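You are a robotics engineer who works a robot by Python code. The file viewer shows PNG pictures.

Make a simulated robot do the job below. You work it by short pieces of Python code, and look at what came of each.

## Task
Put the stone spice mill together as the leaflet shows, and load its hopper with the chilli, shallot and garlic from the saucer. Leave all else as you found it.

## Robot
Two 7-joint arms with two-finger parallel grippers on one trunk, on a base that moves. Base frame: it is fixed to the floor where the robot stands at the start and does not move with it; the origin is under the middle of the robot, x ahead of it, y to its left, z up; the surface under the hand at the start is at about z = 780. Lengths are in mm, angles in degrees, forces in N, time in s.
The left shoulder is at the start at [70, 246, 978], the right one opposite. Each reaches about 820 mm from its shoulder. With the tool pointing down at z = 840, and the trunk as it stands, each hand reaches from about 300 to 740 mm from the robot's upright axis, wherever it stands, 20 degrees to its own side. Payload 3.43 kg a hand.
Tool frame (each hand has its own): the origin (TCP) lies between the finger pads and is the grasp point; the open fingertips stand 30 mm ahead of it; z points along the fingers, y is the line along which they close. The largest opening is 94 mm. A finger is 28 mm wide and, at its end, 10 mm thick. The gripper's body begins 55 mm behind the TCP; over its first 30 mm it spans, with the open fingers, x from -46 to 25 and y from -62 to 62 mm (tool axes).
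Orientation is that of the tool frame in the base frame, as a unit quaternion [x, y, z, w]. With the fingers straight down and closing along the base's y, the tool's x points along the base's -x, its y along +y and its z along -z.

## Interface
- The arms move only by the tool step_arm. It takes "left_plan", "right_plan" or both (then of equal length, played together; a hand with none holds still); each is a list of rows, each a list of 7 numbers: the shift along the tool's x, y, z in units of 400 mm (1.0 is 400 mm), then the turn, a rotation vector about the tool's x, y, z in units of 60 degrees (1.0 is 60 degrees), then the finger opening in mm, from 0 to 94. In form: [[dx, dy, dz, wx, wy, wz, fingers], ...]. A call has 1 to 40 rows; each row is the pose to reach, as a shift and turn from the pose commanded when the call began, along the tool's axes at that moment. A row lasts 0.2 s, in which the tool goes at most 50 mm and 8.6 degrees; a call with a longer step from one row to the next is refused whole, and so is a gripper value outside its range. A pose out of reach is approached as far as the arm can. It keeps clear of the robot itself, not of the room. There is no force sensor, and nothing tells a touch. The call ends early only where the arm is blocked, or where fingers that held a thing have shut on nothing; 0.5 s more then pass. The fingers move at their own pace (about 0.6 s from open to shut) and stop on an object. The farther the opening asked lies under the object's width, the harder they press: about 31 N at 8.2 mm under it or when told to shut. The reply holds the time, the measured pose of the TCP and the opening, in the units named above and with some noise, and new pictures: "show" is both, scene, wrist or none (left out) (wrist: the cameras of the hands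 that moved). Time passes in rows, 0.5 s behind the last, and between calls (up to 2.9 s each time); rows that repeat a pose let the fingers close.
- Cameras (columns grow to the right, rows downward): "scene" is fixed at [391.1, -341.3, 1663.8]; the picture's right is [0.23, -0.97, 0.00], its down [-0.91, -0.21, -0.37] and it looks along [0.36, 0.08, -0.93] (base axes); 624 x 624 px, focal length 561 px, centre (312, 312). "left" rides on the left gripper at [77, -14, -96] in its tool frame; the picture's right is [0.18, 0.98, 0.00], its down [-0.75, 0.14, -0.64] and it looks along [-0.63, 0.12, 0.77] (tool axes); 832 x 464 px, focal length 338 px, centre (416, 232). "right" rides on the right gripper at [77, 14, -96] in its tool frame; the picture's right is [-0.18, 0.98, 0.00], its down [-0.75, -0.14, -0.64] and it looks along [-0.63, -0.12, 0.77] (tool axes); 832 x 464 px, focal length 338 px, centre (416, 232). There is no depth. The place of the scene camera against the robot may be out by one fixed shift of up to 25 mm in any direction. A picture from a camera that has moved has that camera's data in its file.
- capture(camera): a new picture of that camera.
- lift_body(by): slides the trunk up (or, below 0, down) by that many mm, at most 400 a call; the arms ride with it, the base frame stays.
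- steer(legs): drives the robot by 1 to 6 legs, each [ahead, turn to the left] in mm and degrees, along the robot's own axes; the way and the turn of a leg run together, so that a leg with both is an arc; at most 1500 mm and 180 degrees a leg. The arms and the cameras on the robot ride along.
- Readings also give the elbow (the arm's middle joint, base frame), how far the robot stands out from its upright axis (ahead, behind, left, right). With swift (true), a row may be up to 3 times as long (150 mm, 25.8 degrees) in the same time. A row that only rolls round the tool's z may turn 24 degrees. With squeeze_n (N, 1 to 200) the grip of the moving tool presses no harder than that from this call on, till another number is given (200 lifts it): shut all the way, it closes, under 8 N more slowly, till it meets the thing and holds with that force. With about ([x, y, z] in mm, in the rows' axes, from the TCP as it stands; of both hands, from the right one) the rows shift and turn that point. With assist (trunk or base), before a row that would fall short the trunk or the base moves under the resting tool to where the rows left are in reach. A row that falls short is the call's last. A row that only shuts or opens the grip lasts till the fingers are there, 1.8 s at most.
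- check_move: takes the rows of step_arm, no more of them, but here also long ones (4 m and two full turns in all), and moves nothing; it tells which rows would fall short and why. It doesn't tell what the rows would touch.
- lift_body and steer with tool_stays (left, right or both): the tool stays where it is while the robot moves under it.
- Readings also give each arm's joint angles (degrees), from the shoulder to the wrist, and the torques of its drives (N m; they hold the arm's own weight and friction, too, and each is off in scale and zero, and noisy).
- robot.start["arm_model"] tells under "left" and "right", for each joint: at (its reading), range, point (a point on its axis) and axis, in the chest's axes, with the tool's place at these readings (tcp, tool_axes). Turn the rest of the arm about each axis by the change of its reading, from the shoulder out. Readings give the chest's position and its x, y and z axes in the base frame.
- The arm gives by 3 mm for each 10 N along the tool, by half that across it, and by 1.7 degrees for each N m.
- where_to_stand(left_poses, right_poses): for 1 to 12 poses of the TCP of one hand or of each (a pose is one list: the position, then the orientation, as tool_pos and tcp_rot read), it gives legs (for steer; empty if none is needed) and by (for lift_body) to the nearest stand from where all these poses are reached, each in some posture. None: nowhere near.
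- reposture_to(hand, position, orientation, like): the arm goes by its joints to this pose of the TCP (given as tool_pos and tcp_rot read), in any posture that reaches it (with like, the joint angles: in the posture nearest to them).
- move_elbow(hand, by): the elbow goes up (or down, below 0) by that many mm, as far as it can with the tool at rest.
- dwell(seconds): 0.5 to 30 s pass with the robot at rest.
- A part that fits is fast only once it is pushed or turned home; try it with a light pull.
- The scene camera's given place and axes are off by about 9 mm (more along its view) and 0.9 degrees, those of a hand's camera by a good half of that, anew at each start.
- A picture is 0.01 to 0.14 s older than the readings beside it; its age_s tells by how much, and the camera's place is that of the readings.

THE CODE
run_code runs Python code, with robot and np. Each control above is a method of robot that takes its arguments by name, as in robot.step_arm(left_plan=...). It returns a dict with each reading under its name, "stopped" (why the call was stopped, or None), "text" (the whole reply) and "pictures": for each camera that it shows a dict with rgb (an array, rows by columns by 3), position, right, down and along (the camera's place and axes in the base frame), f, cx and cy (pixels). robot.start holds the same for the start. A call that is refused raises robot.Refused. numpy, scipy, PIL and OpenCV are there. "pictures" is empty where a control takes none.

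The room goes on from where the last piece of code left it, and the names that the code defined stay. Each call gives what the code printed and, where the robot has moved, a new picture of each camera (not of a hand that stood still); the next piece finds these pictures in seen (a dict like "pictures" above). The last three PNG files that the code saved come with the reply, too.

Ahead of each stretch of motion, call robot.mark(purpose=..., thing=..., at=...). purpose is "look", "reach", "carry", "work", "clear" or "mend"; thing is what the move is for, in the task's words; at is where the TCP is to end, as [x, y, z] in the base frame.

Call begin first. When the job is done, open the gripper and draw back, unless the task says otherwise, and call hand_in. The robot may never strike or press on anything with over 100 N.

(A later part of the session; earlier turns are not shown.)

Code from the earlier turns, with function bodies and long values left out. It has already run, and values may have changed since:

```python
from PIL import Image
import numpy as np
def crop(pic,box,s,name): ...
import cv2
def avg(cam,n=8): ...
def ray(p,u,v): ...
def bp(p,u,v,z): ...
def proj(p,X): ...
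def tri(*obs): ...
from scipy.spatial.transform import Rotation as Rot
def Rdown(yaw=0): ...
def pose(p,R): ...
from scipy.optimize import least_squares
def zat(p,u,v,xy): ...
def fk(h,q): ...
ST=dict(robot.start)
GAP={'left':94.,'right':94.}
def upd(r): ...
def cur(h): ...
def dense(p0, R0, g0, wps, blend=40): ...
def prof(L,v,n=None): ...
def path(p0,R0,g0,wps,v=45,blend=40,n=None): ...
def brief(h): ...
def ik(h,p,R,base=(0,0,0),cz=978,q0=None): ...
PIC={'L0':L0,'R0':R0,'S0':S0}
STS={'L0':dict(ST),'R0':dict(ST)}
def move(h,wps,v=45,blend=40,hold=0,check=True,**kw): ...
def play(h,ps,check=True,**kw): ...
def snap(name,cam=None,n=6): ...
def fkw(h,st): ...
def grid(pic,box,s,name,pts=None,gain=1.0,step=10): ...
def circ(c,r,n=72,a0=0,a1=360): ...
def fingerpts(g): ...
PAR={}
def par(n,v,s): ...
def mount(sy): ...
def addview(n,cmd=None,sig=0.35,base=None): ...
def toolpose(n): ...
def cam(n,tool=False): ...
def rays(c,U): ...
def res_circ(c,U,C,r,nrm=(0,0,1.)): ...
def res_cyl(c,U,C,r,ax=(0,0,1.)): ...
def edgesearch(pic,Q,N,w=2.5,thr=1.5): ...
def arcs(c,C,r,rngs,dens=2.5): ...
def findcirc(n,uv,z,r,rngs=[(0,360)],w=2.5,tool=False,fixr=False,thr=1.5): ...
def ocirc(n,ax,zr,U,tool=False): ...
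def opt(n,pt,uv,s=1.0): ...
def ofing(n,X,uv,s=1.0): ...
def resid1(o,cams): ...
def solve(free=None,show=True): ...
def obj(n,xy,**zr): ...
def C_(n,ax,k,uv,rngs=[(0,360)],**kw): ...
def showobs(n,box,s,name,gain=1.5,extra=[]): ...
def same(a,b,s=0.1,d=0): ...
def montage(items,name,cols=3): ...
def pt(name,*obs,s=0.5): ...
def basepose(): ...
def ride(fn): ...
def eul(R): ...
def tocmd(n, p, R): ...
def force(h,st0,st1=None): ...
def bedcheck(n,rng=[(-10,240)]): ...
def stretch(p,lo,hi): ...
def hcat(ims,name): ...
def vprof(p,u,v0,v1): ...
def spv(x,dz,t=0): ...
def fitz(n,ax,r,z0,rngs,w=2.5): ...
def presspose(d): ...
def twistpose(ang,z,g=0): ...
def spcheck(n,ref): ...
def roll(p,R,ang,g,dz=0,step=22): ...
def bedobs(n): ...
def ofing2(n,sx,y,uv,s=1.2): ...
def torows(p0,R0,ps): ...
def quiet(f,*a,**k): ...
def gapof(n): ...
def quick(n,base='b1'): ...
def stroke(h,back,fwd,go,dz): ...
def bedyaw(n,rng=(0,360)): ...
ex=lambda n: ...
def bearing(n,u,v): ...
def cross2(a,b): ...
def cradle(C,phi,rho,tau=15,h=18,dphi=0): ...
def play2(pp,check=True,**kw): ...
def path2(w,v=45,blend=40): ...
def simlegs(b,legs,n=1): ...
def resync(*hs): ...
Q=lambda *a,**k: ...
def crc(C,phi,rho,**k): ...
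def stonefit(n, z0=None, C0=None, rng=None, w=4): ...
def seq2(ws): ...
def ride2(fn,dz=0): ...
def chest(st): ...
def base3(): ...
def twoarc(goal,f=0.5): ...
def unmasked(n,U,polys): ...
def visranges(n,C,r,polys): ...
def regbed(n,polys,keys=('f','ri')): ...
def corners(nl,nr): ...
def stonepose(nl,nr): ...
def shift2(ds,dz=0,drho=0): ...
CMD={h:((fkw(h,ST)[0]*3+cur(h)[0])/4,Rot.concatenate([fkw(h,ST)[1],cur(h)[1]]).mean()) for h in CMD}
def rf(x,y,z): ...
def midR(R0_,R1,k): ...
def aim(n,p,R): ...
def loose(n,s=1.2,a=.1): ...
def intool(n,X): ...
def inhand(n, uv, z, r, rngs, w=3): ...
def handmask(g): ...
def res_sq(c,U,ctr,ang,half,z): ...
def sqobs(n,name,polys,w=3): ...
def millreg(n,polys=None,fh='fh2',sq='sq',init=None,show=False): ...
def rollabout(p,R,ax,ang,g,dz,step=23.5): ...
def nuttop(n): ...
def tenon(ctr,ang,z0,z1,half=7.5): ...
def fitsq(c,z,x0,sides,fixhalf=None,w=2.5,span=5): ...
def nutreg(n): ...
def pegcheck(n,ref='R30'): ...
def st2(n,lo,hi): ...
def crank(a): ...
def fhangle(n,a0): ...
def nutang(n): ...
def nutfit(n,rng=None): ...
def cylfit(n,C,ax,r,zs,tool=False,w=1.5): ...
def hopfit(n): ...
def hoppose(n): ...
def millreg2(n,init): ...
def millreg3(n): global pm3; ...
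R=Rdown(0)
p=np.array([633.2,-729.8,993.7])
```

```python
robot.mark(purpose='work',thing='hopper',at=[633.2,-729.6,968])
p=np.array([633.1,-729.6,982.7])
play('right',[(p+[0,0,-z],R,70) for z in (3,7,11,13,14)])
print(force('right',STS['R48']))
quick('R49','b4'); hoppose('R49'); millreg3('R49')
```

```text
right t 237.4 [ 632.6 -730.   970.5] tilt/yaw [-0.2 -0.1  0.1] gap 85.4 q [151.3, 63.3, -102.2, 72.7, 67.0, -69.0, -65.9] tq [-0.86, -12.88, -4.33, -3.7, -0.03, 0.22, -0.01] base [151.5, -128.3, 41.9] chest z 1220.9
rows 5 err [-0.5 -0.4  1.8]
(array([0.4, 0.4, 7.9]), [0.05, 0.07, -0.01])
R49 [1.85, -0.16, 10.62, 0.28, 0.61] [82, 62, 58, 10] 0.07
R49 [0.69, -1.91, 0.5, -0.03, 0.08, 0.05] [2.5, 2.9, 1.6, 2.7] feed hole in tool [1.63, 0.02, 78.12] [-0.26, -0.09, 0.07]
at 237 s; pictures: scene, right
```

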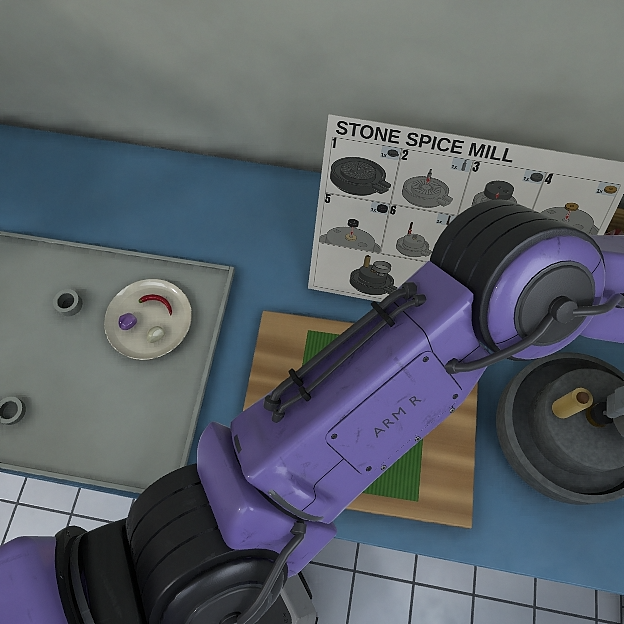

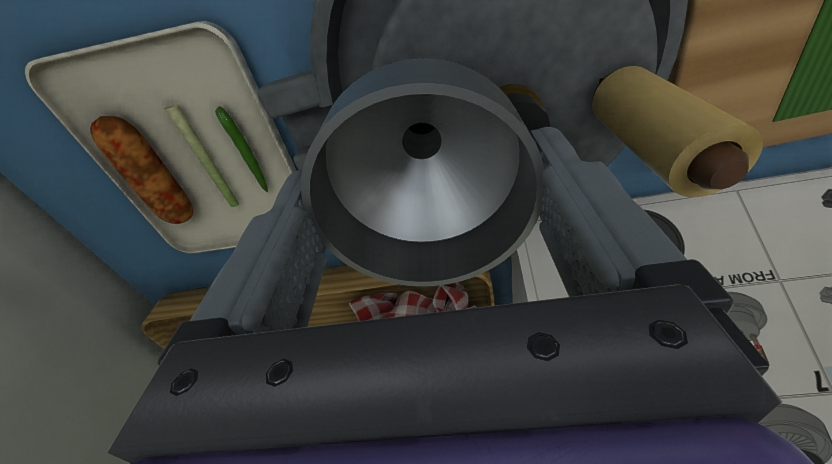

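```python
robot.mark(purpose='work',thing='hopper',at=[633.1,-729.6,963])
p=np.array([633.1,-729.6,968.7])
play('right',[(p+[0.3*z/2,-0.2*z/2,-z],R,70) for z in (3,6)])
print(force('right',STS['R48']))
quick('R50','b4'); hoppose('R50'); millreg3('R50')
```

```text
right t 238.0 [ 632.6 -729.8  970.4] tilt/yaw [-0.5 -0.1  0.2] gap 85.4 q [151.2, 63.6, -102.0, 72.2, 66.8, -68.9, -65.7] tq [-0.29, -9.47, -2.17, -3.27, 0.12, 0.43, 0.07] base [151.5, -128.3, 41.9] chest z 1221.1
rows 2 err [-1.4  0.4  7.7]
(array([-2.7,  2.4, 16.3]), [-0.11, -0.31, 0.03])
R50 [1.85, -0.15, 10.63, 0.26, 0.61] [82, 62, 58, 10] 0.07
R50 [1.36, -1.74, 0.06, -0.06, 0.03, 0.06] [1.8, 2.5, 1.6, 3.0] feed hole in tool [1.76, 0.03, 78.06] [-0.46, -0.1, 0.21]
at 238 s; pictures: scene
```

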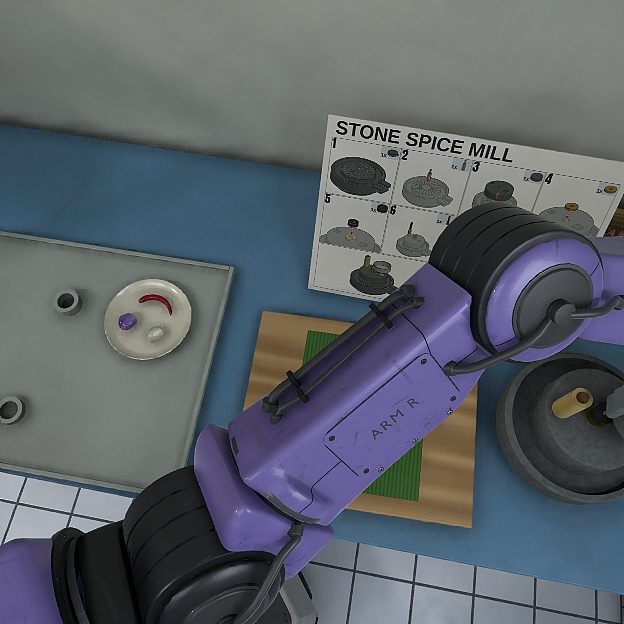

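```python
robot.mark(purpose='work',thing='hopper',at=[632.6,-729.0,975.5])
play('right',[(np.array([633.1,-729.4,969.]),R,70),(np.array([632.6,-729.0,975.5]),R,70)])
print(force('right',STS['R48']))
quick('R51','b4'); hoppose('R51'); millreg3('R51')
```

```text
right t 238.9 [ 634.3 -730.5  974.1] tilt/yaw [ 0.1 -0.   0.1] gap 85.4 q [151.5, 62.9, -102.7, 72.9, 67.1, -69.7, -65.6] tq [-1.26, -17.29, -6.0, -5.23, 0.04, 0.08, 0.02] base [151.5, -128.3, 41.9] chest z 1220.9
rows 2 err [ 1.7 -1.5 -1.4]
(array([ 0.7, -1.3, -1.5]), [0.12, 0.17, 0.02])
R51 [1.83, -0.16, 10.64, 0.23, 0.57] [82, 62, 58, 10] 0.07
R51 [2.0, -1.17, 0.23, -0.06, 0.0, 0.11] [1.5, 2.8, 2.5, 3.1] feed hole in tool [1.56, -0.27, 81.16] [0.01, -0.02, 0.1]
at 239 s; pictures: scene, right
```

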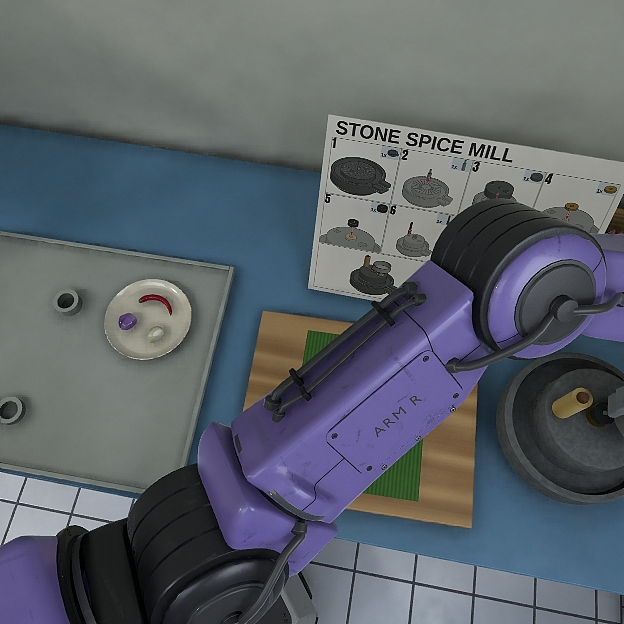

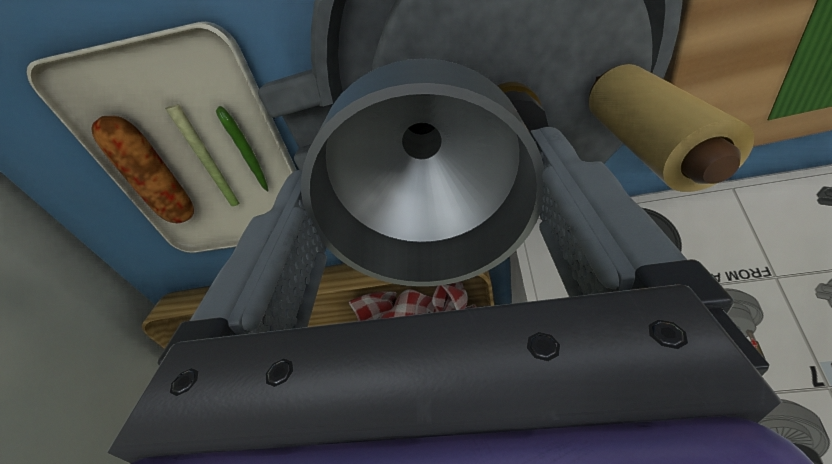

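```python
items=[]
X=np.array([662.4,143.5,812.])
res=[]
for n in PIC:
    if n.startswith('tmp'): continue
    try: c=cam(n)
    except Exception as e:
        c=PIC[n]
    d=X-c['position']; 
    if d@c['along']<50: continue
    u,v=np.ravel(proj(c,X))
    H,W=c['rgb'].shape[:2]
    if 0<u<W and 0<v<H: res.append((n,round(u),round(v),round(np.linalg.norm(d)),round(np.degrees(np.arcsin(-d[2]/np.linalg.norm(d))))))
print(res)
res=[]
X=np.array([800,-400,830.])
for n in PIC:
    if n.startswith('tmp'): continue
    c=PIC[n]
    d=X-c['position']; 
    if d@c['along']<50: continue
    u,v=np.ravel(proj(c,X))
    H,W=c['rgb'].shape[:2]
    if 0<u<W and 0<v<H: res.append((n,round(u),round(v),round(np.linalg.norm(d))))
print(res)
```

```text
[('L0', 369, 295, 372, 38), ('R0', 768, 304, 525, 26), ('S0', 64, 299, 1015, 57), ('L1', 166, 288, 392, 31), ('L2', 107, 363, 355, 21), ('L3', 373, 184, 349, 57), ('S4', 64, 299, 1015, 57), ('S7', 64, 299, 1015, 57), ('S14', 64, 299, 1015, 57), ('R5', 678, 337, 1123, 13), ('L25', 323, 186, 406, 39), ('L26', 236, 322, 336, 16), ('L27', 233, 320, 328, 17), ('L28', 238, 301, 333, 21), ('R10', 632, 346, 1016, 15), ('S29', 64, 299, 1015, 57), ('R11', 641, 369, 997, 12), ('S30', 64, 299, 1015, 57), ('R12', 335, 244, 364, 46), ('R13', 299, 381, 280, 25), ('R14', 290, 411, 272, 21), ('R18', 420, 435, 390, 19), ('R27', 111, 167, 326, 41), ('L31', 249, 325, 684, 30), ('S35', 64, 299, 1015, 57), ('R36', 633, 463, 873, 14), ('R37', 613, 406, 899, 20), ('R38', 210, 264, 299, 37), ('S38', 64, 299, 1015, 57), ('R39', 172, 321, 273, 28), ('R43', 420, 105, 221, 71), ('R44', 424, 137, 178, 65)]
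[('R0', 322, 412, 585), ('S0', 404, 280, 931), ('S4', 404, 280, 931), ('S7', 404, 280, 931), ('S14', 404, 280, 931), ('L16', 365, 381, 452), ('L17', 363, 405, 443), ('L18', 435, 409, 444), ('L19', 363, 406, 444), ('L20', 360, 409, 442), ('R5', 483, 328, 730), ('L25', 114, 299, 873), ('L26', 30, 391, 865), ('L27', 22, 397, 855), ('L28', 26, 391, 857), ('R10', 456, 300, 562), ('S29', 404, 280, 931), ('R11', 458, 329, 535), ('S30', 404, 280, 931), ('R15', 699, 255, 453), ('R16', 722, 286, 432), ('R17', 738, 303, 421), ('R17b', 741, 305, 421), ('R20', 349, 365, 462), ('R21', 347, 373, 454), ('R22', 101, 293, 426), ('R23', 111, 295, 430), ('R24', 109, 295, 430), ('R25', 108, 296, 428), ('R26', 102, 293, 428), ('S35', 404, 280, 931), ('R36', 406, 367, 419), ('R37', 408, 300, 469), ('S38', 404, 280, 931), ('R40', 711, 86, 463), ('R41', 757, 111, 421), ('R42', 817, 139, 384), ('R45', 760, 177, 502), ('R46', 797, 203, 474), ('R47', 797, 203, 474), ('R48', 809, 209, 468), ('R49', 822, 217, 463), ('R50', 821, 219, 462), ('R51', 819, 214, 466)]
at 239 s; pictures: none, as the robot has not moved
```

```python
montage([('L2',107,353,45,1.6),('L26',236,312,40,1.6),('R13',299,371,45,1.6),('R14',290,401,45,1.6),('R39',172,311,45,1.6),('L27',233,310,40,1.6)],'a.png')
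Image.open('leaf.png').save('b.png')
Image.fromarray(PIC['R37']['rgb']).crop((200,100,620,400)).resize((1260,900),Image.BICUBIC).save('c.png')
```

```text
at 239 s; pictures: a.png, b.png, c.png
```

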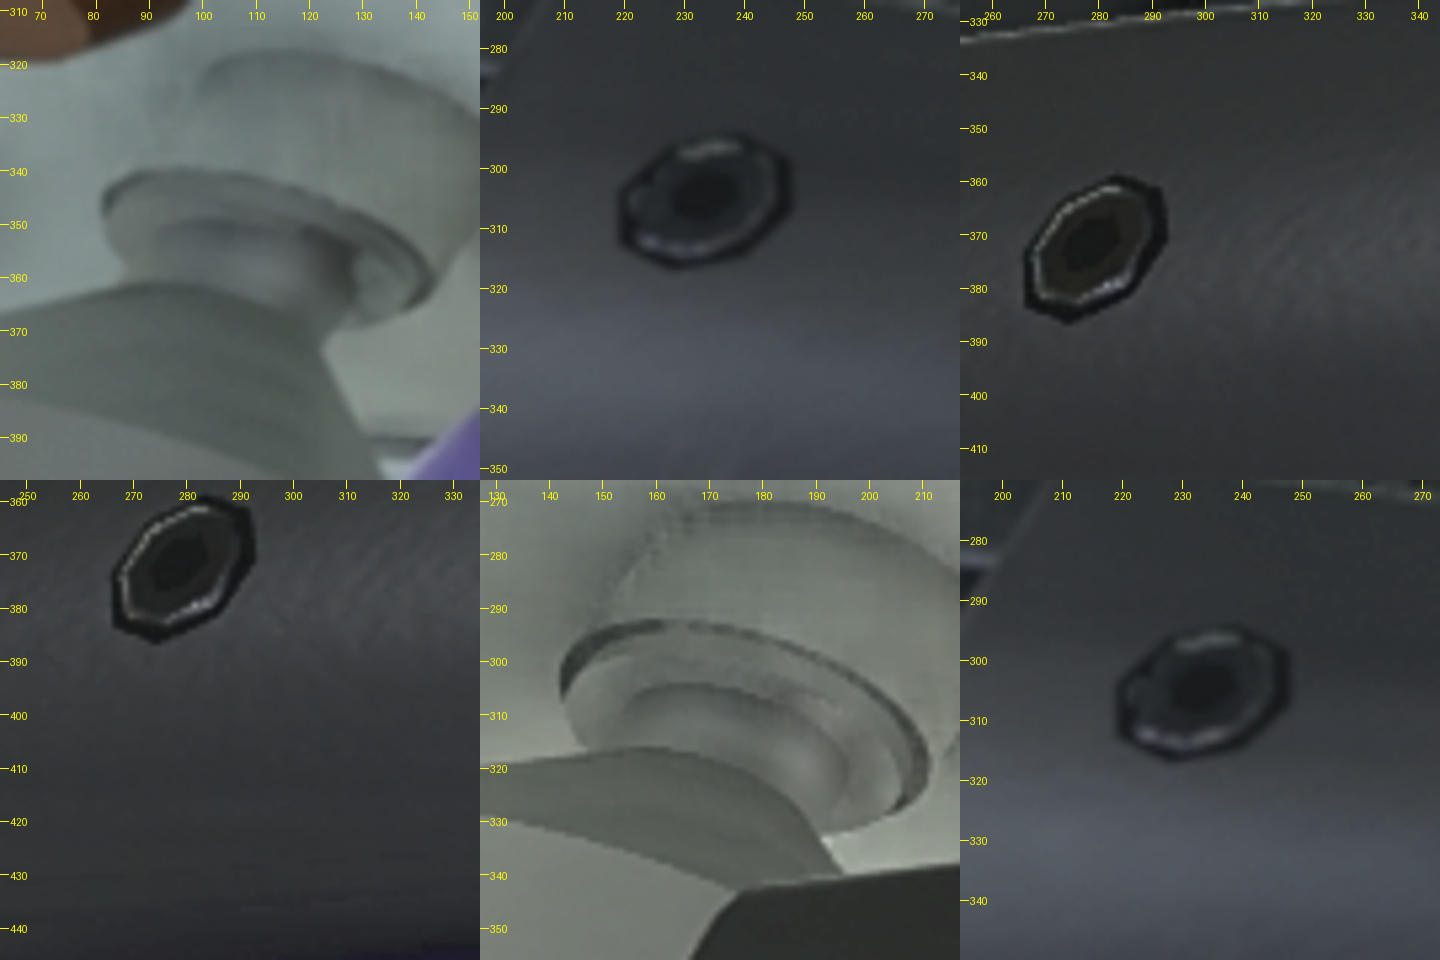

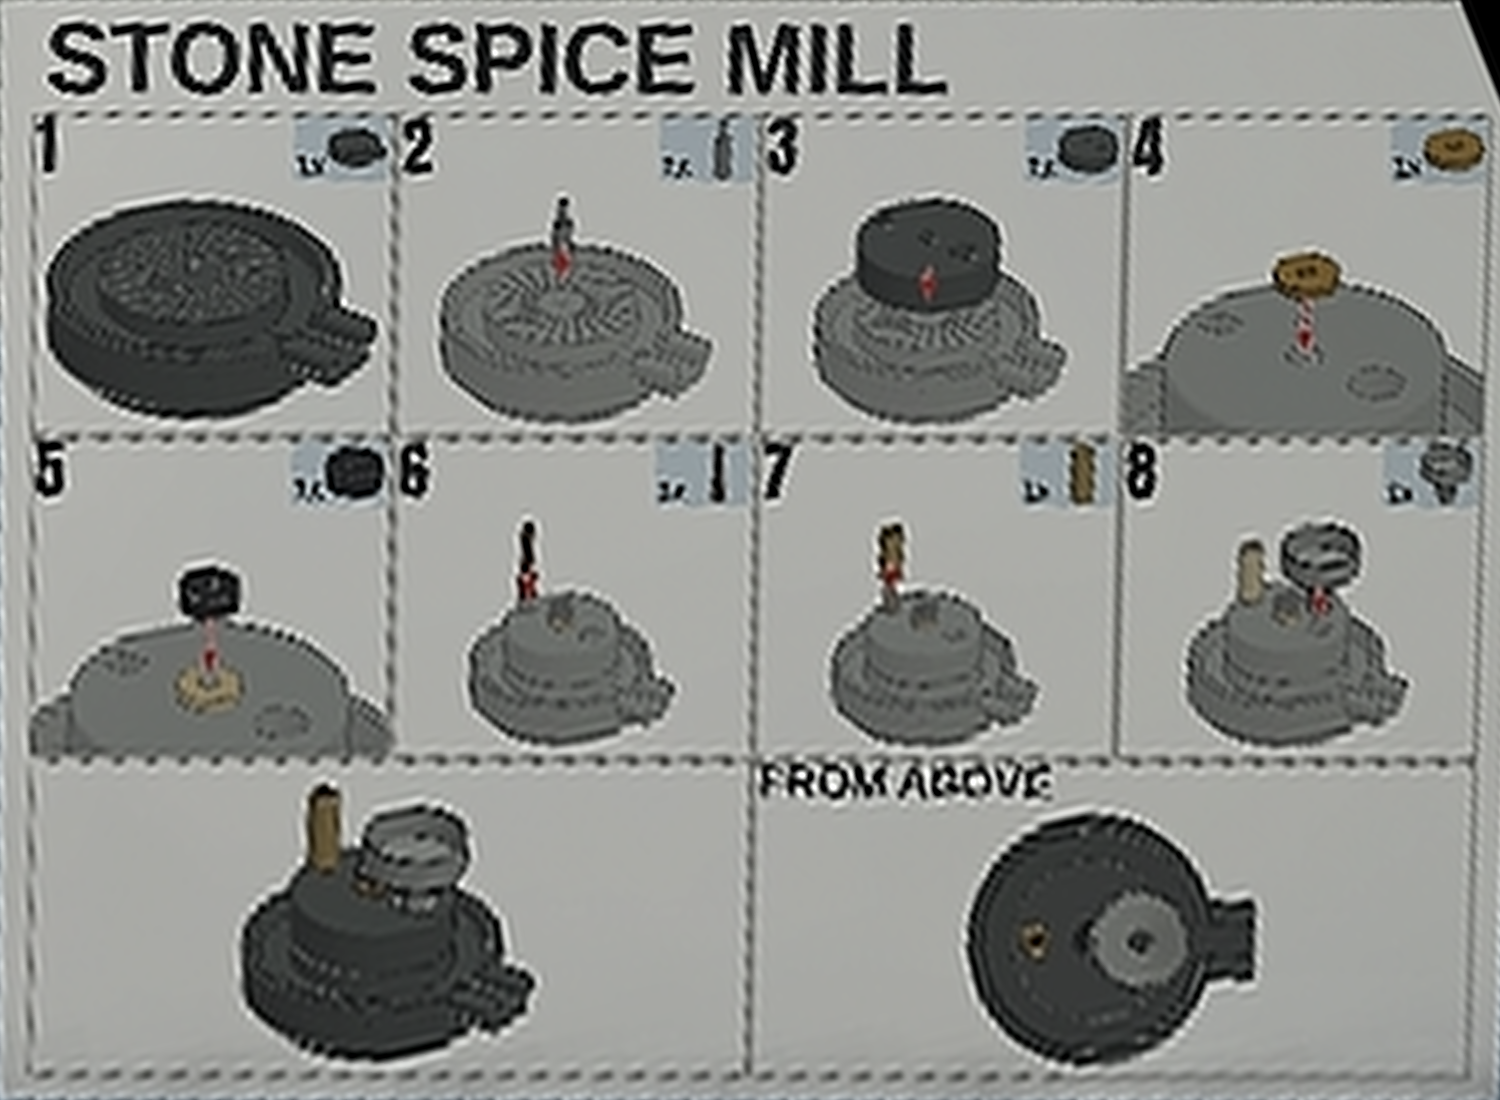

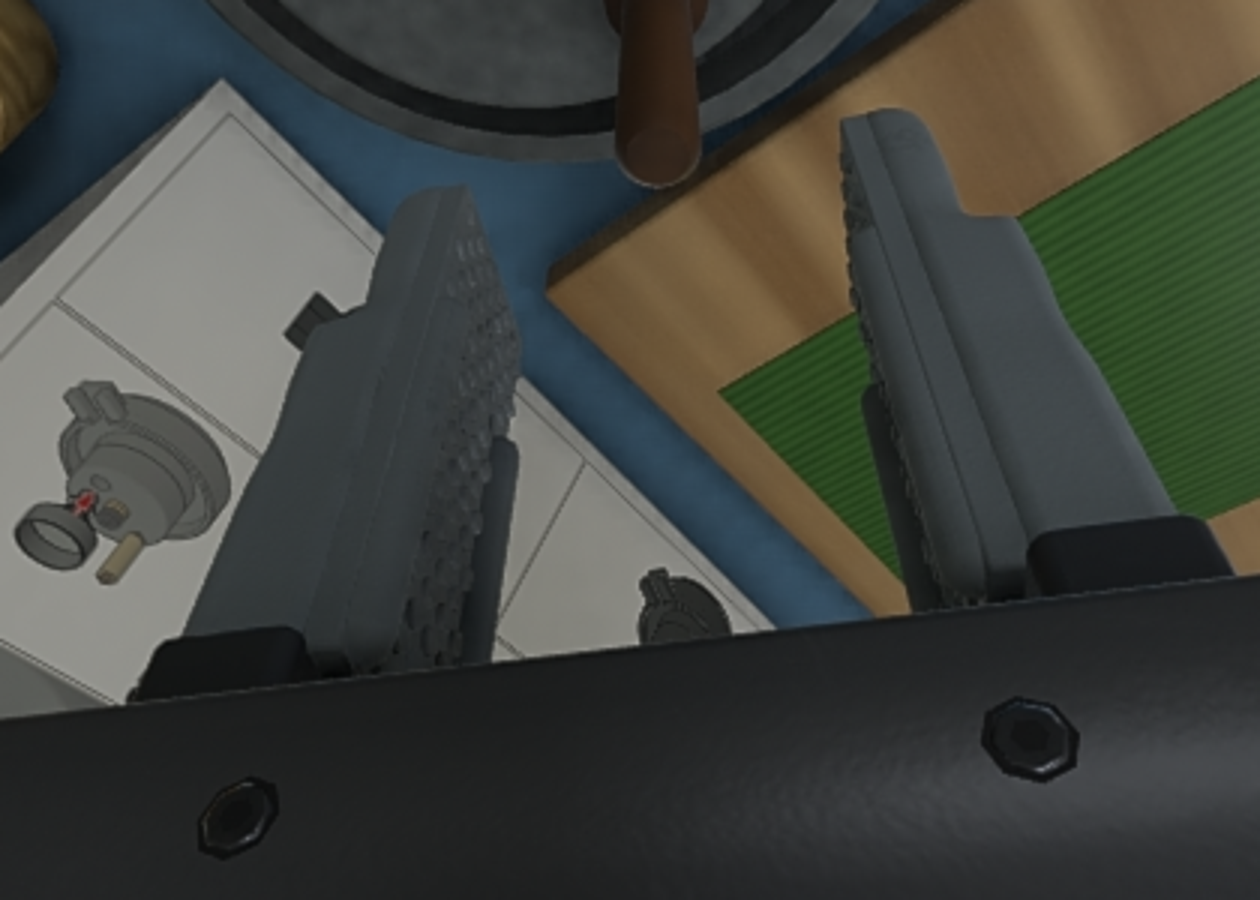

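```python
for n in ['R28','R29','R30','R31','R32','R33','R34','R35','R36','R37','R40','R41','R42']:
    s=STS[n]; print(n,s['time'],np.round(s['right_tool_pos'],1).tolist(),s['right_finger_gap'],s['right_joint torques'])
print(ST["right joints allow a turn about the tool's z of"])
print(ST['text'][:1500])
```

```text
R28 182.6 [467.7, 255.1, 850.0] 13.0 [16.43, 1.87, 4.23, -4.28, 0.13, 0.13, 0.06]
R29 188.6 [677.7, -705.6, 988.1] 13.0 [0.37, -16.69, -5.18, -5.87, 0.05, 0.01, 0.1]
R30 189.7 [677.8, -708.6, 959.3] 13.0 [-0.69, -16.66, -4.86, -5.67, -0.07, -0.01, 0.06]
R31 191.1 [680.0, -707.7, 948.1] 13.0 [-0.84, -16.86, -4.49, -6.13, 0.01, 0.22, 0.07]
R32 192.6 [679.1, -704.8, 932.9] 13.0 [0.1, -9.16, -1.5, -2.34, 0.04, 0.18, -0.02]
R33 193.4 [679.0, -704.6, 932.6] 13.1 [2.25, -1.44, 0.8, 1.6, 0.07, -0.16, 0.06]
R34 194.4 [679.1, -707.4, 937.3] 13.0 [-0.17, -17.85, -4.57, -5.45, 0.08, 0.14, 0.04]
R35 196.2 [681.0, -694.9, 932.1] 12.9 [3.57, -15.24, 1.33, -3.75, 1.14, -1.43, 0.06]
R36 200.3 [628.6, -634.6, 931.7] 12.9 [-0.26, -11.6, -4.66, -1.36, -0.26, -0.32, 0.35]
R37 202.2 [628.9, -634.5, 1027.5] 47.9 [1.2, -14.37, -5.15, -5.72, -0.01, 0.03, 0.09]
R40 215.9 [631.2, -635.5, 1082.1] 24.0 [1.0, -13.28, -5.73, -5.77, -0.04, 0.12, 0.01]
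R41 218.0 [629.6, -637.2, 1020.1] 24.0 [1.21, -13.94, -5.35, -5.34, 0.05, 0.15, 0.04]
R42 219.9 [629.8, -636.6, 963.3] 24.0 [1.52, -10.88, -3.64, -3.41, 0.03, 0.03, 0.03]
[240.0, -110.0]
time: 238.9
left_tool_pos: [175.8, 336.3, 1060.0]
left_tcp_rot: [-0.018, 1.0, 0.002, -0.002]
left_finger_gap: 93.8
left_joint angles: [159.9, 102.9, 29.5, 139.7, -42.5, -133.0, 52.9]
left_joint torques: [9.89, -9.02, 4.5, 0.97, -0.33, 0.09, -0.12]
left_elbow: [-147.6, 315.9, 1164.9]
right_tool_pos: [634.3, -730.5, 974.1]
right_tcp_rot: [-0.001, 1.0, 0.001, 0.0]
right_finger_gap: 85.4
right_joint angles: [151.5, 62.9, -102.7, 72.9, 67.1, -69.7, -65.6]
right_joint torques: [-1.26, -17.29, -6.0, -5.23, 0.04, 0.08, 0.02]
right_elbow: [585.2, -436.3, 1316.4]
right joints allow a turn about the tool's z of: [240.0, -110.0]
trunk travel left (down, up): [-800.0, 40.0]
robot x, y, heading: [151.5, -128.3, 41.9]
stands out: [383.0, 272.0, 607.0, 821.0]
chest position: [151.3, -129.4, 1220.9]
chest axes: [[0.7415, 0.6709, -0.0001], [-0.6709, 0.7415, -0.0003], [-0.0001, 0.0003, 1.0]]
at 239 s; pictures: none, as the robot has not moved
```

```python
robot.mark(purpose='work',thing='hopper',at=[633.6,-730.0,959])
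R=Rdown(0); off=np.array([1.9,0,0]); c0=np.array([633.6,-729.9,0])+R.apply(off)
def hp(z,a,c=c0,g=70):
    Rr=R*Rot.from_euler('z',a,degrees=True); q=c-Rr.apply(off); q[2]=z; return (q,Rr,g)
play('right',[hp(970,0),hp(964,0),hp(960,4),hp(959,16),hp(959,30),hp(959,38)])
print(force('right',STS['R48']))
snap('R52',n=6); hoppose('R52')
```

```text
right t 240.7 [ 631.1 -730.6  967.5] tilt/yaw [  0.   -0.1 -37.7] gap 85.2 q [148.6, 64.6, -101.1, 71.6, 69.2, -70.1, -28.3] tq [0.4, -8.27, -1.72, -2.45, 0.31, 0.67, 0.25] base [151.5, -128.3, 41.9] chest z 1220.9
rows 6 err [-2.1  0.5  8.5]
(array([-1.9,  2.6, 19.5]), [-0.05, -0.08, 0.22])
R52 cam [ 580.7 -671.8 1062.2] in tool [ 75.6  15.8 -94.8]
R52 [-0.54, -0.96, 14.31, -1.05, 0.38] [40, 42, 57, 10] 0.41
at 241 s; pictures: scene, right
```

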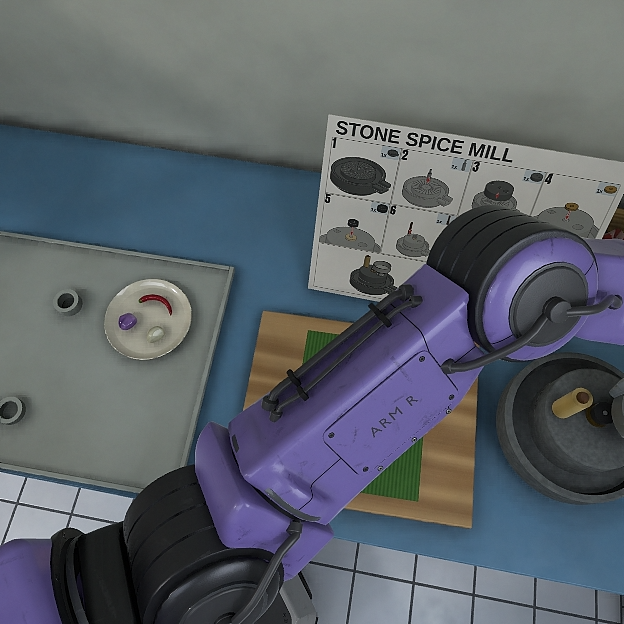

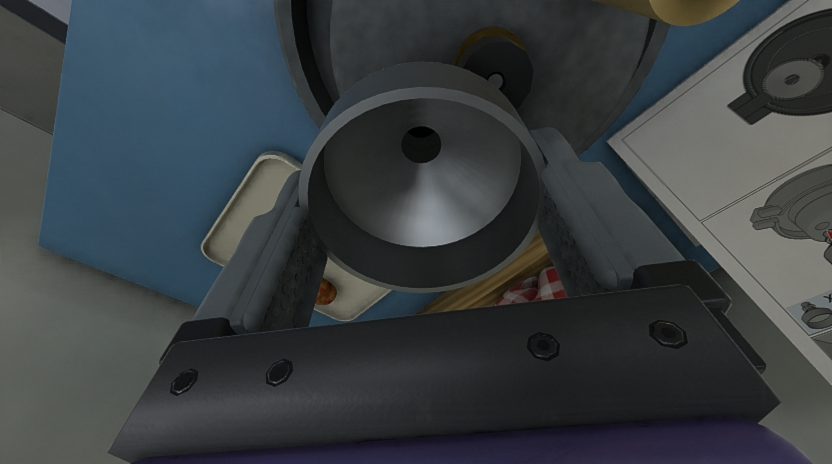

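```python
def hoppose2(n,x0):
    c=cam(n,True); x=np.array(x0,float); L=[('ho_ti',[(-60,50),(120,160),(200,240)]),('ho_m',[(110,250)]),('ho_n',[(0,360)]),('ho_b',[(155,225)])]
    for it in range(4):
        Us=[]
        for k,rg in L:
            d=PAR['ho_ti'][0]-PAR[k][0]; Us.append(edgesearch(c,*arcs(c,x[:3]+d*np.r_[x[3:]/86,1],PAR[k][1],rg,2),3 if it==0 else 1.5))
        def f(x): 
            a=np.r_[x[3:]/86,1]; return np.concatenate([res_circ(c,U,x[:3]+(PAR['ho_ti'][0]-PAR[k][0])*a,PAR[k][1],a/np.linalg.norm(a))*min(1,np.sqrt(12/len(U))) for (k,rg),U in zip(L,Us) if len(U)])
        s=least_squares(f,x,loss='soft_l1',f_scale=.2); x=s.x
    print(n,x.round(2).tolist(),[len(U) for U in Us],np.sqrt(np.mean(s.fun**2)).round(2)); return x,Us
x52,Us=hoppose2('R52',[1.85,-.16,7.7,0,0])
grid(PIC['R52'],(280,10,560,300),3.5,'a.png',Us,1.5,step=20)
grid(PIC['R52'],(690,0,832,350),3,'b.png',None,1.5,step=20);
```

```text
R52 [1.71, -0.08, 7.17, -0.01, -0.01] [82, 62, 59, 10] 0.08
at 241 s; pictures: a.png, b.png
```

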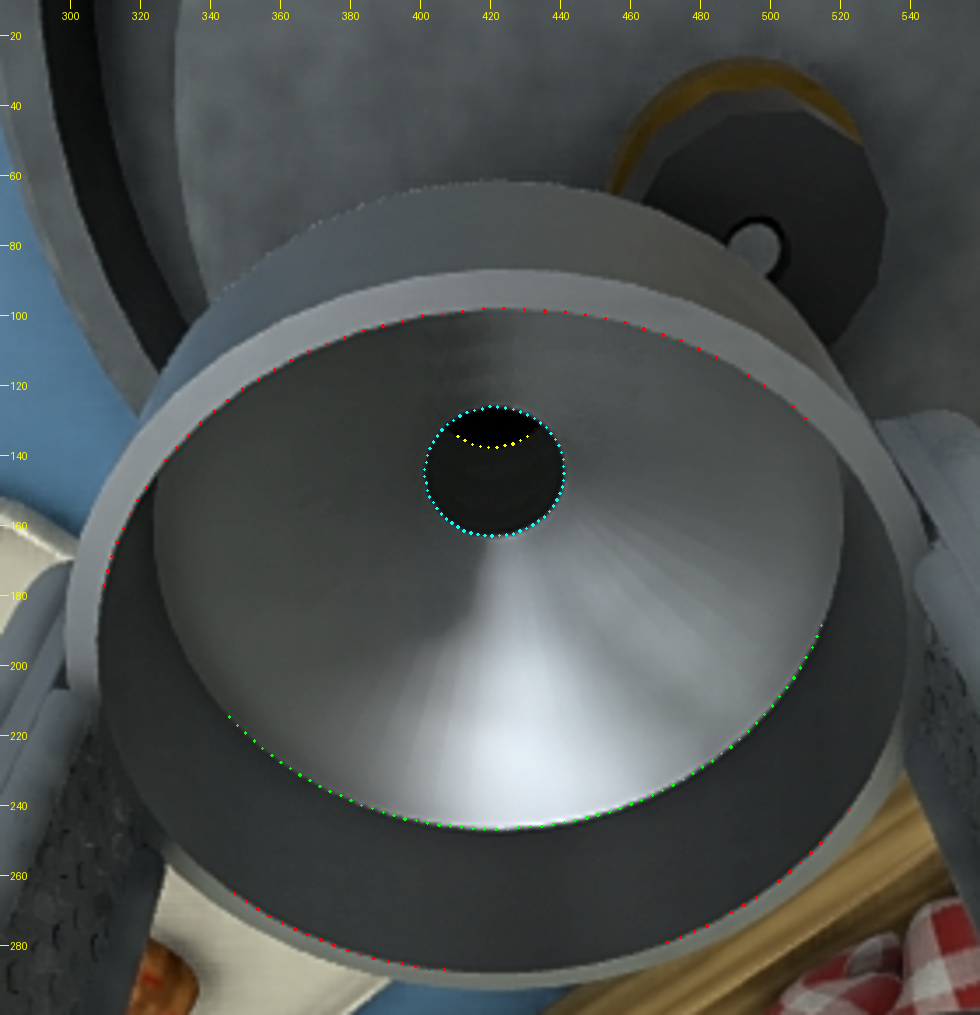

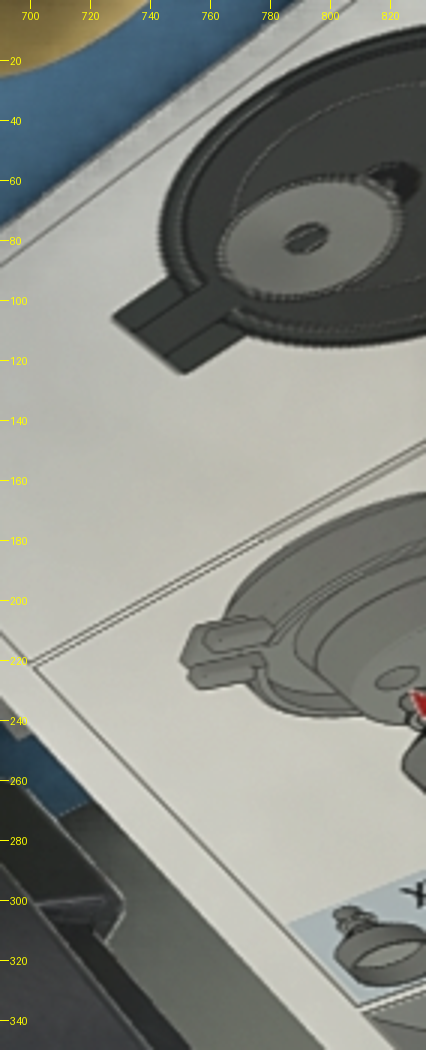

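```python
snap('S52',n=10)
X=np.array([660,0,800.]); res=[]
for n in PIC:
    if n.startswith('tmp'): continue
    try: c=cam(n)
    except Exception as e: continue
    d=X-c['position']
    if d@c['along']<50: continue
    u,v=np.ravel(proj(c,X)); H,W=c['rgb'].shape[:2]
    if 0<u<W and 0<v<H and (n[0]=='S' or v<300): res.append((n,round(u),round(v),round(np.linalg.norm(d)),round(np.degrees(np.arcsin(-d[2]/np.linalg.norm(d)))),round(np.degrees(np.arctan2(d[1],d[0])))))
print(res)
montage([(n,u,v,int(80*PIC[n]['f']/d*1.25),1.2) for n,u,v,d,e,a in res if n not in('S0','S4','S7','S14','S29','S30','S35','S38')],'a.png')
```

```text
[('L0', 233, 268, 403, 37, -26), ('S0', 148, 320, 966, 63, 52), ('L1', 2, 255, 481, 26, -50), ('L3', 230, 152, 389, 51, -39), ('S4', 148, 320, 966, 63, 52), ('S7', 148, 320, 966, 63, 52), ('S14', 148, 320, 966, 63, 52), ('L25', 229, 199, 502, 32, -57), ('S29', 148, 320, 966, 63, 52), ('S30', 148, 320, 966, 63, 52), ('R12', 215, 137, 347, 52, -3), ('R13', 94, 256, 250, 31, -2), ('R14', 61, 286, 240, 27, -3), ('S35', 148, 320, 966, 63, 52), ('S38', 148, 320, 966, 63, 52), ('S52', 148, 320, 966, 63, 52)]
at 241 s; pictures: a.png
```

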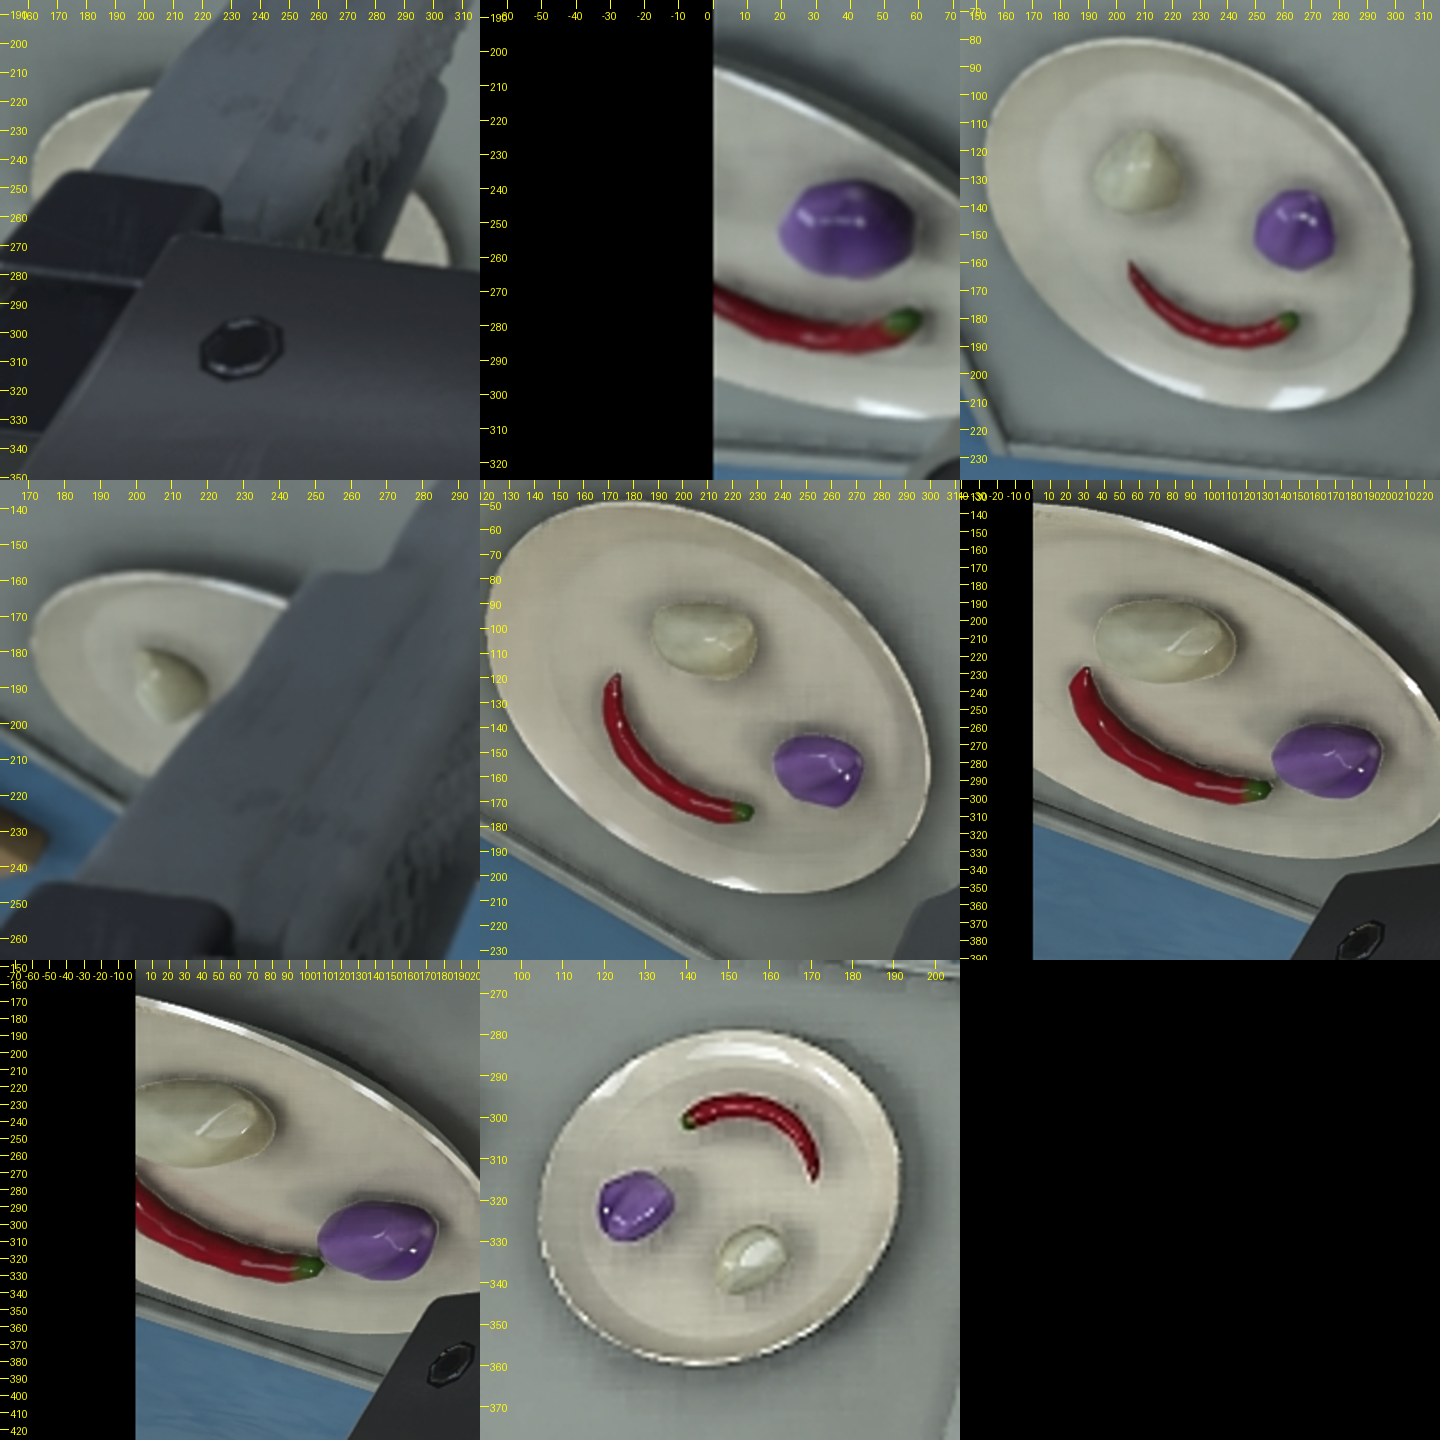

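```python
print('stem',tri((cam('L3'),262,181.5),(cam('R12'),224.5,174.5),(cam('R13'),127,296),(cam('R14'),102,325),(cam('L1'),55,279)))
print('tip',tri((cam('L3'),205.3,160.5),(cam('R12'),173,119.5),(cam('R13'),30,228.5)))
print('shallot',tri((cam('L3'),264,148.5),(cam('R12'),255,157),(cam('R13'),166,279),(cam('R14'),141,309.5)))
print('garlic',tri((cam('L3'),207.5,128.5),(cam('R12'),208.5,104.5),(cam('R13'),75,211)))
```

```text
stem (array([691.7,  26.1, 795.1]), [np.float64(1.038663385294161), np.float64(0.3943567877431841), np.float64(0.8166098238913831), np.float64(0.6902378009896589), np.float64(0.9162827084623635)])
tip (array([680.6, -30.8, 790.4]), [np.float64(0.47308879125668685), np.float64(0.3128024891342112), np.float64(0.7297008509135382)])
shallot (array([650.5,  33.1, 798.7]), [np.float64(0.1548213457539158), np.float64(0.20162378351811133), np.float64(0.28076572742999006), np.float64(0.363246592505411)])
garlic (array([640.9, -18.5, 795.7]), [np.float64(0.2709367104304919), np.float64(0.2817948321907166), np.float64(0.303881146702476)])
at 241 s; pictures: none, as the robot has not moved
```

```python
from scipy.interpolate import CubicSpline
VW=['L3','R12','R13','R14']
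# saucer rim
x=np.array([660,0,800,67.])
for it in range(4):
    Us={n:edgesearch(cam(n),*arcs(cam(n),x[:3],x[3],[(0,360)],4),[6,4,2.5,1.5][it]) for n in VW}
    s=least_squares(lambda x:np.concatenate([res_circ(cam(n),U,x[:3],x[3]) for n,U in Us.items()]),x,loss='cauchy',f_scale=.5); x=s.x
SAU=x; print('saucer rim',x,np.median(np.abs(s.fun)))
def contour(n,kind,box=None):
    a=PIC[n]['rgbf']; a=cv2.resize(a.astype(np.float32),None,fx=4,fy=4,interpolation=cv2.INTER_CUBIC); r,g,b=a[...,0],a[...,1],a[...,2]
    m={'red':(r>1.55*g+4)&(r>1.5*b),'purple':(b>1.22*g)&(r>1.08*g)}[kind].astype(np.uint8)
    m=cv2.morphologyEx(m,cv2.MORPH_CLOSE,np.ones((9,9),np.uint8))
    cs,_=cv2.findContours(m,cv2.RETR_EXTERNAL,cv2.CHAIN_APPROX_NONE)
    q=np.ravel(proj(cam(n),{'red':[695,-3,793],'purple':[650,33,799]}[kind]))*4 if box is None else np.array(box)*4
    cs=[c for c in cs if len(c)>100]; c=max(cs,key=lambda c:cv2.pointPolygonTest(c,tuple(map(float,q)),True))
    return (c[::6,0]+.5)/4
CH={n:contour(n,'red') for n in VW}
def chl(x,m=60):
    P=x[:10].reshape(5,2); t=np.linspace(0,1,m); z=np.polyval(x[10:13],t-.5); r=np.polyval(x[13:16],t-.5)
    return np.c_[CubicSpline(np.linspace(0,1,5),P)(t),z],r
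def chres(x,c,U):
    P,r=chl(x,120); D=rays(c,U); D=D/np.linalg.norm(D,axis=1)[:,None]; V=P-c['position']
    d=np.sqrt(np.maximum((V**2).sum(1)[None]-(D@V.T)**2,0))-r[None]; return d.min(1)
x0=np.r_[681.5,-29.5,692,-19,697,-5,697,10,693,22, 0,3,792.5, -3,1,4.]
s=least_squares(lambda x:np.r_[np.concatenate([chres(x,cam(n),U[U[:,0]>2]) for n,U in CH.items()]),(x-x0)*.05],x0,loss='soft_l1',f_scale=.3); XCH=s.x
P,r=chl(XCH,9); print(np.c_[P,r].round(1), np.median(np.abs(s.fun)))
montage([(n,*np.ravel(proj(cam(n),[660,0,800])).astype(int),w,1.2,[CH[n],proj(cam(n),chl(XCH)[0]),proj(cam(n),circ(SAU[:3],SAU[3])),proj(cam(n),circ([*SAU[:2],789],50))]) for n,w in [('L3',90),('R12',100),('R13',130)]],'a.png')
```

```text
saucer rim [664.    2.2 798.1  71.9] 0.20103745701986311
[[682.5 -30.3 789.5   1.3]
 [686.9 -28.7 791.3   2.3]
 [693.3 -23.9 792.7   3.1]
 [699.4 -16.5 793.9   3.7]
 [703.2  -7.  794.7   4.1]
 [703.    3.8 795.3   4.3]
 [700.4  13.6 795.6   4.3]
 [697.5  19.7 795.7   4.2]
 [696.7  19.3 795.4   3.8]] 0.2393435108959876
at 241 s; pictures: a.png
```

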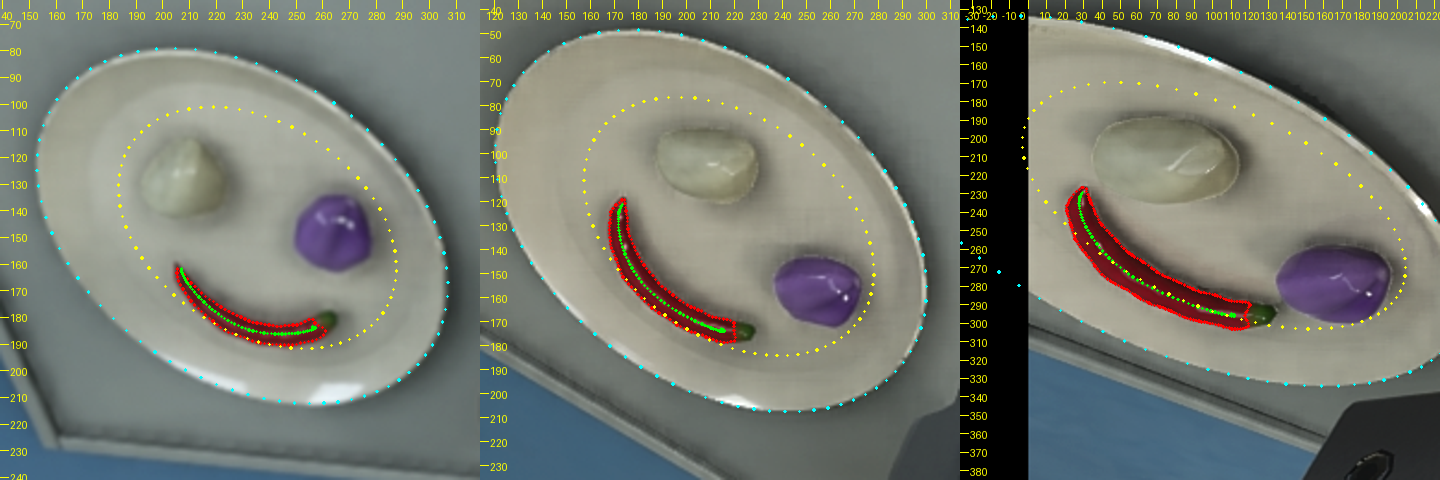

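```python
robot.mark(purpose='clear',thing='hopper',at=[631,-729,1010])
p0,R0_=CMD['right']
pr=np.array([631.6,-729.0,969.])
play('right',[((p0+pr)/2,R0_,70),(pr,R0_,84),(pr,R0_,94)])
snap('R53',n=6); x53,Us=hoppose2('R53',[1.7,-.1,7.2,0,0])
```

```text
right t 241.8 [ 633.1 -728.7  966.2] tilt/yaw [  0.   -0.1 -37.9] gap 94.4 q [148.7, 63.5, -101.2, 73.2, 69.2, -69.6, -28.6] tq [-0.78, -15.6, -6.25, -5.22, 0.09, -0.05, 0.1] base [151.5, -128.3, 41.9] chest z 1220.6
rows 3 err [ 1.5  0.3 -2.8]
R53 cam [ 581.3 -670.5 1061.5] in tool [ 76.5  14.1 -95.4]
R53 [1.14, -1.01, 7.46, -0.09, -0.1] [82, 62, 59, 10] 0.08
at 242 s; pictures: scene, right
```

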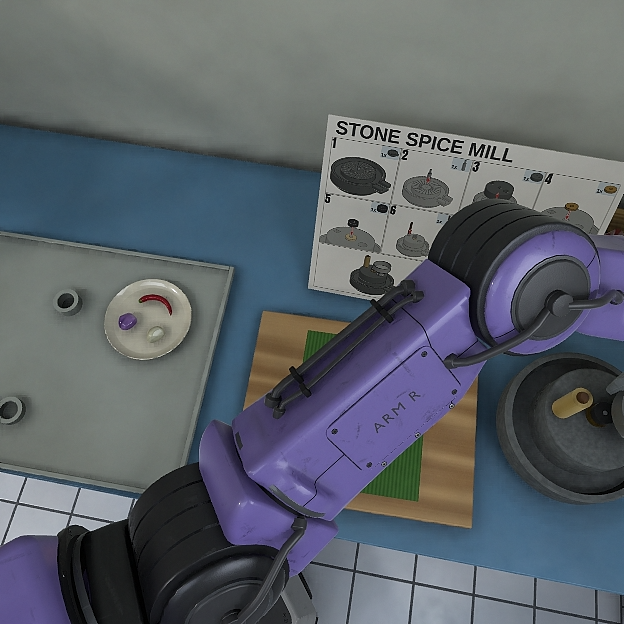

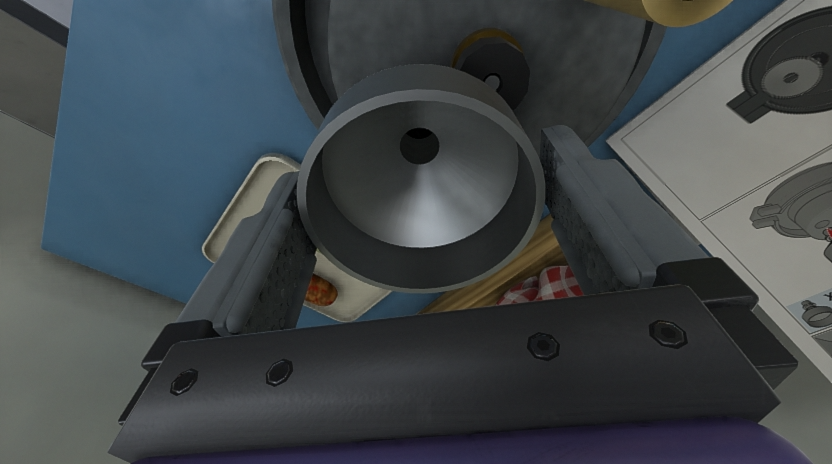

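```python
p0,R0_=CMD['right']; d=R0_.apply([0,-.7,0])
Rc=Rdown(91); pre=np.array([700.5,2.0,872.])
robot.mark(purpose='reach',thing='chilli',at=pre.tolist())
wps=[(p0+d+[0,0,45],R0_,94),(p0+d+[0,0,75],R0_,94),(np.array([690,-430,1040.]),Rdown(15),65),(np.array([702,-120,985.]),Rdown(72),32),(pre+[0,0,45],Rc,22),(pre,Rc,22)]
ps=path(p0,R0_,94,wps,45,[10,28,120,70,25]); print(len(ps)); print(np.array([np.r_[p,eul(R_)[2],g] for p,R_,g in ps]).round(0))
```

```text
23
[[ 631. -729.  986.  -38.   94.]
 [ 631. -730. 1021.  -38.   94.]
 [ 635. -711. 1044.  -35.   92.]
 [ 643. -669. 1043.  -27.   88.]
 [ 651. -627. 1043.  -20.   84.]
 [ 660. -585. 1042.  -12.   80.]
 [ 668. -543. 1042.   -5.   76.]
 [ 675. -502. 1040.    2.   72.]
 [ 682. -460. 1038.   10.   68.]
 [ 687. -419. 1034.   17.   64.]
 [ 691. -378. 1029.   25.   59.]
 [ 693. -338. 1024.   32.   55.]
 [ 695. -298. 1017.   39.   51.]
 [ 697. -258. 1009.   47.   47.]
 [ 698. -217. 1002.   54.   42.]
 [ 700. -177.  995.   62.   38.]
 [ 701. -137.  985.   69.   34.]
 [ 701.  -99.  971.   75.   30.]
 [ 701.  -61.  952.   81.   27.]
 [ 701.  -23.  931.   87.   24.]
 [ 701.   -0.  908.   91.   22.]
 [ 700.    2.  884.   91.   22.]
 [ 700.    2.  872.   91.   22.]]
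at 242 s; pictures: none, as the robot has not moved
```

```python
play('right',ps)
quick('R54','b4'); c=cam('R54')
grid(PIC['R54'],(230,20,680,330),2.6,'a.png',[proj(c,chl(XCH)[0]),proj(c,circ(SAU[:3],SAU[3])),proj(c,circ([*SAU[:2],790],54))],1.2,step=20); print(toolpose('R54')[0],eul(toolpose('R54')[1]))
```

```text
right t 247.0 [699.9   1.7 871. ] tilt/yaw [ 0.1 -0.2 91.1] gap 23.6 q [121.1, -11.7, -12.9, 98.3, 46.4, -33.5, -71.2] tq [16.48, 1.52, -2.91, -3.83, 0.01, 0.16, 0.0] base [151.5, -128.3, 41.9] chest z 1220.2
rows 23 err [-0.6 -0.3 -1. ]
[699.3   2.2 871.1] [0.09, -0.26, 90.95]
at 247 s; pictures: scene, right, a.png
```

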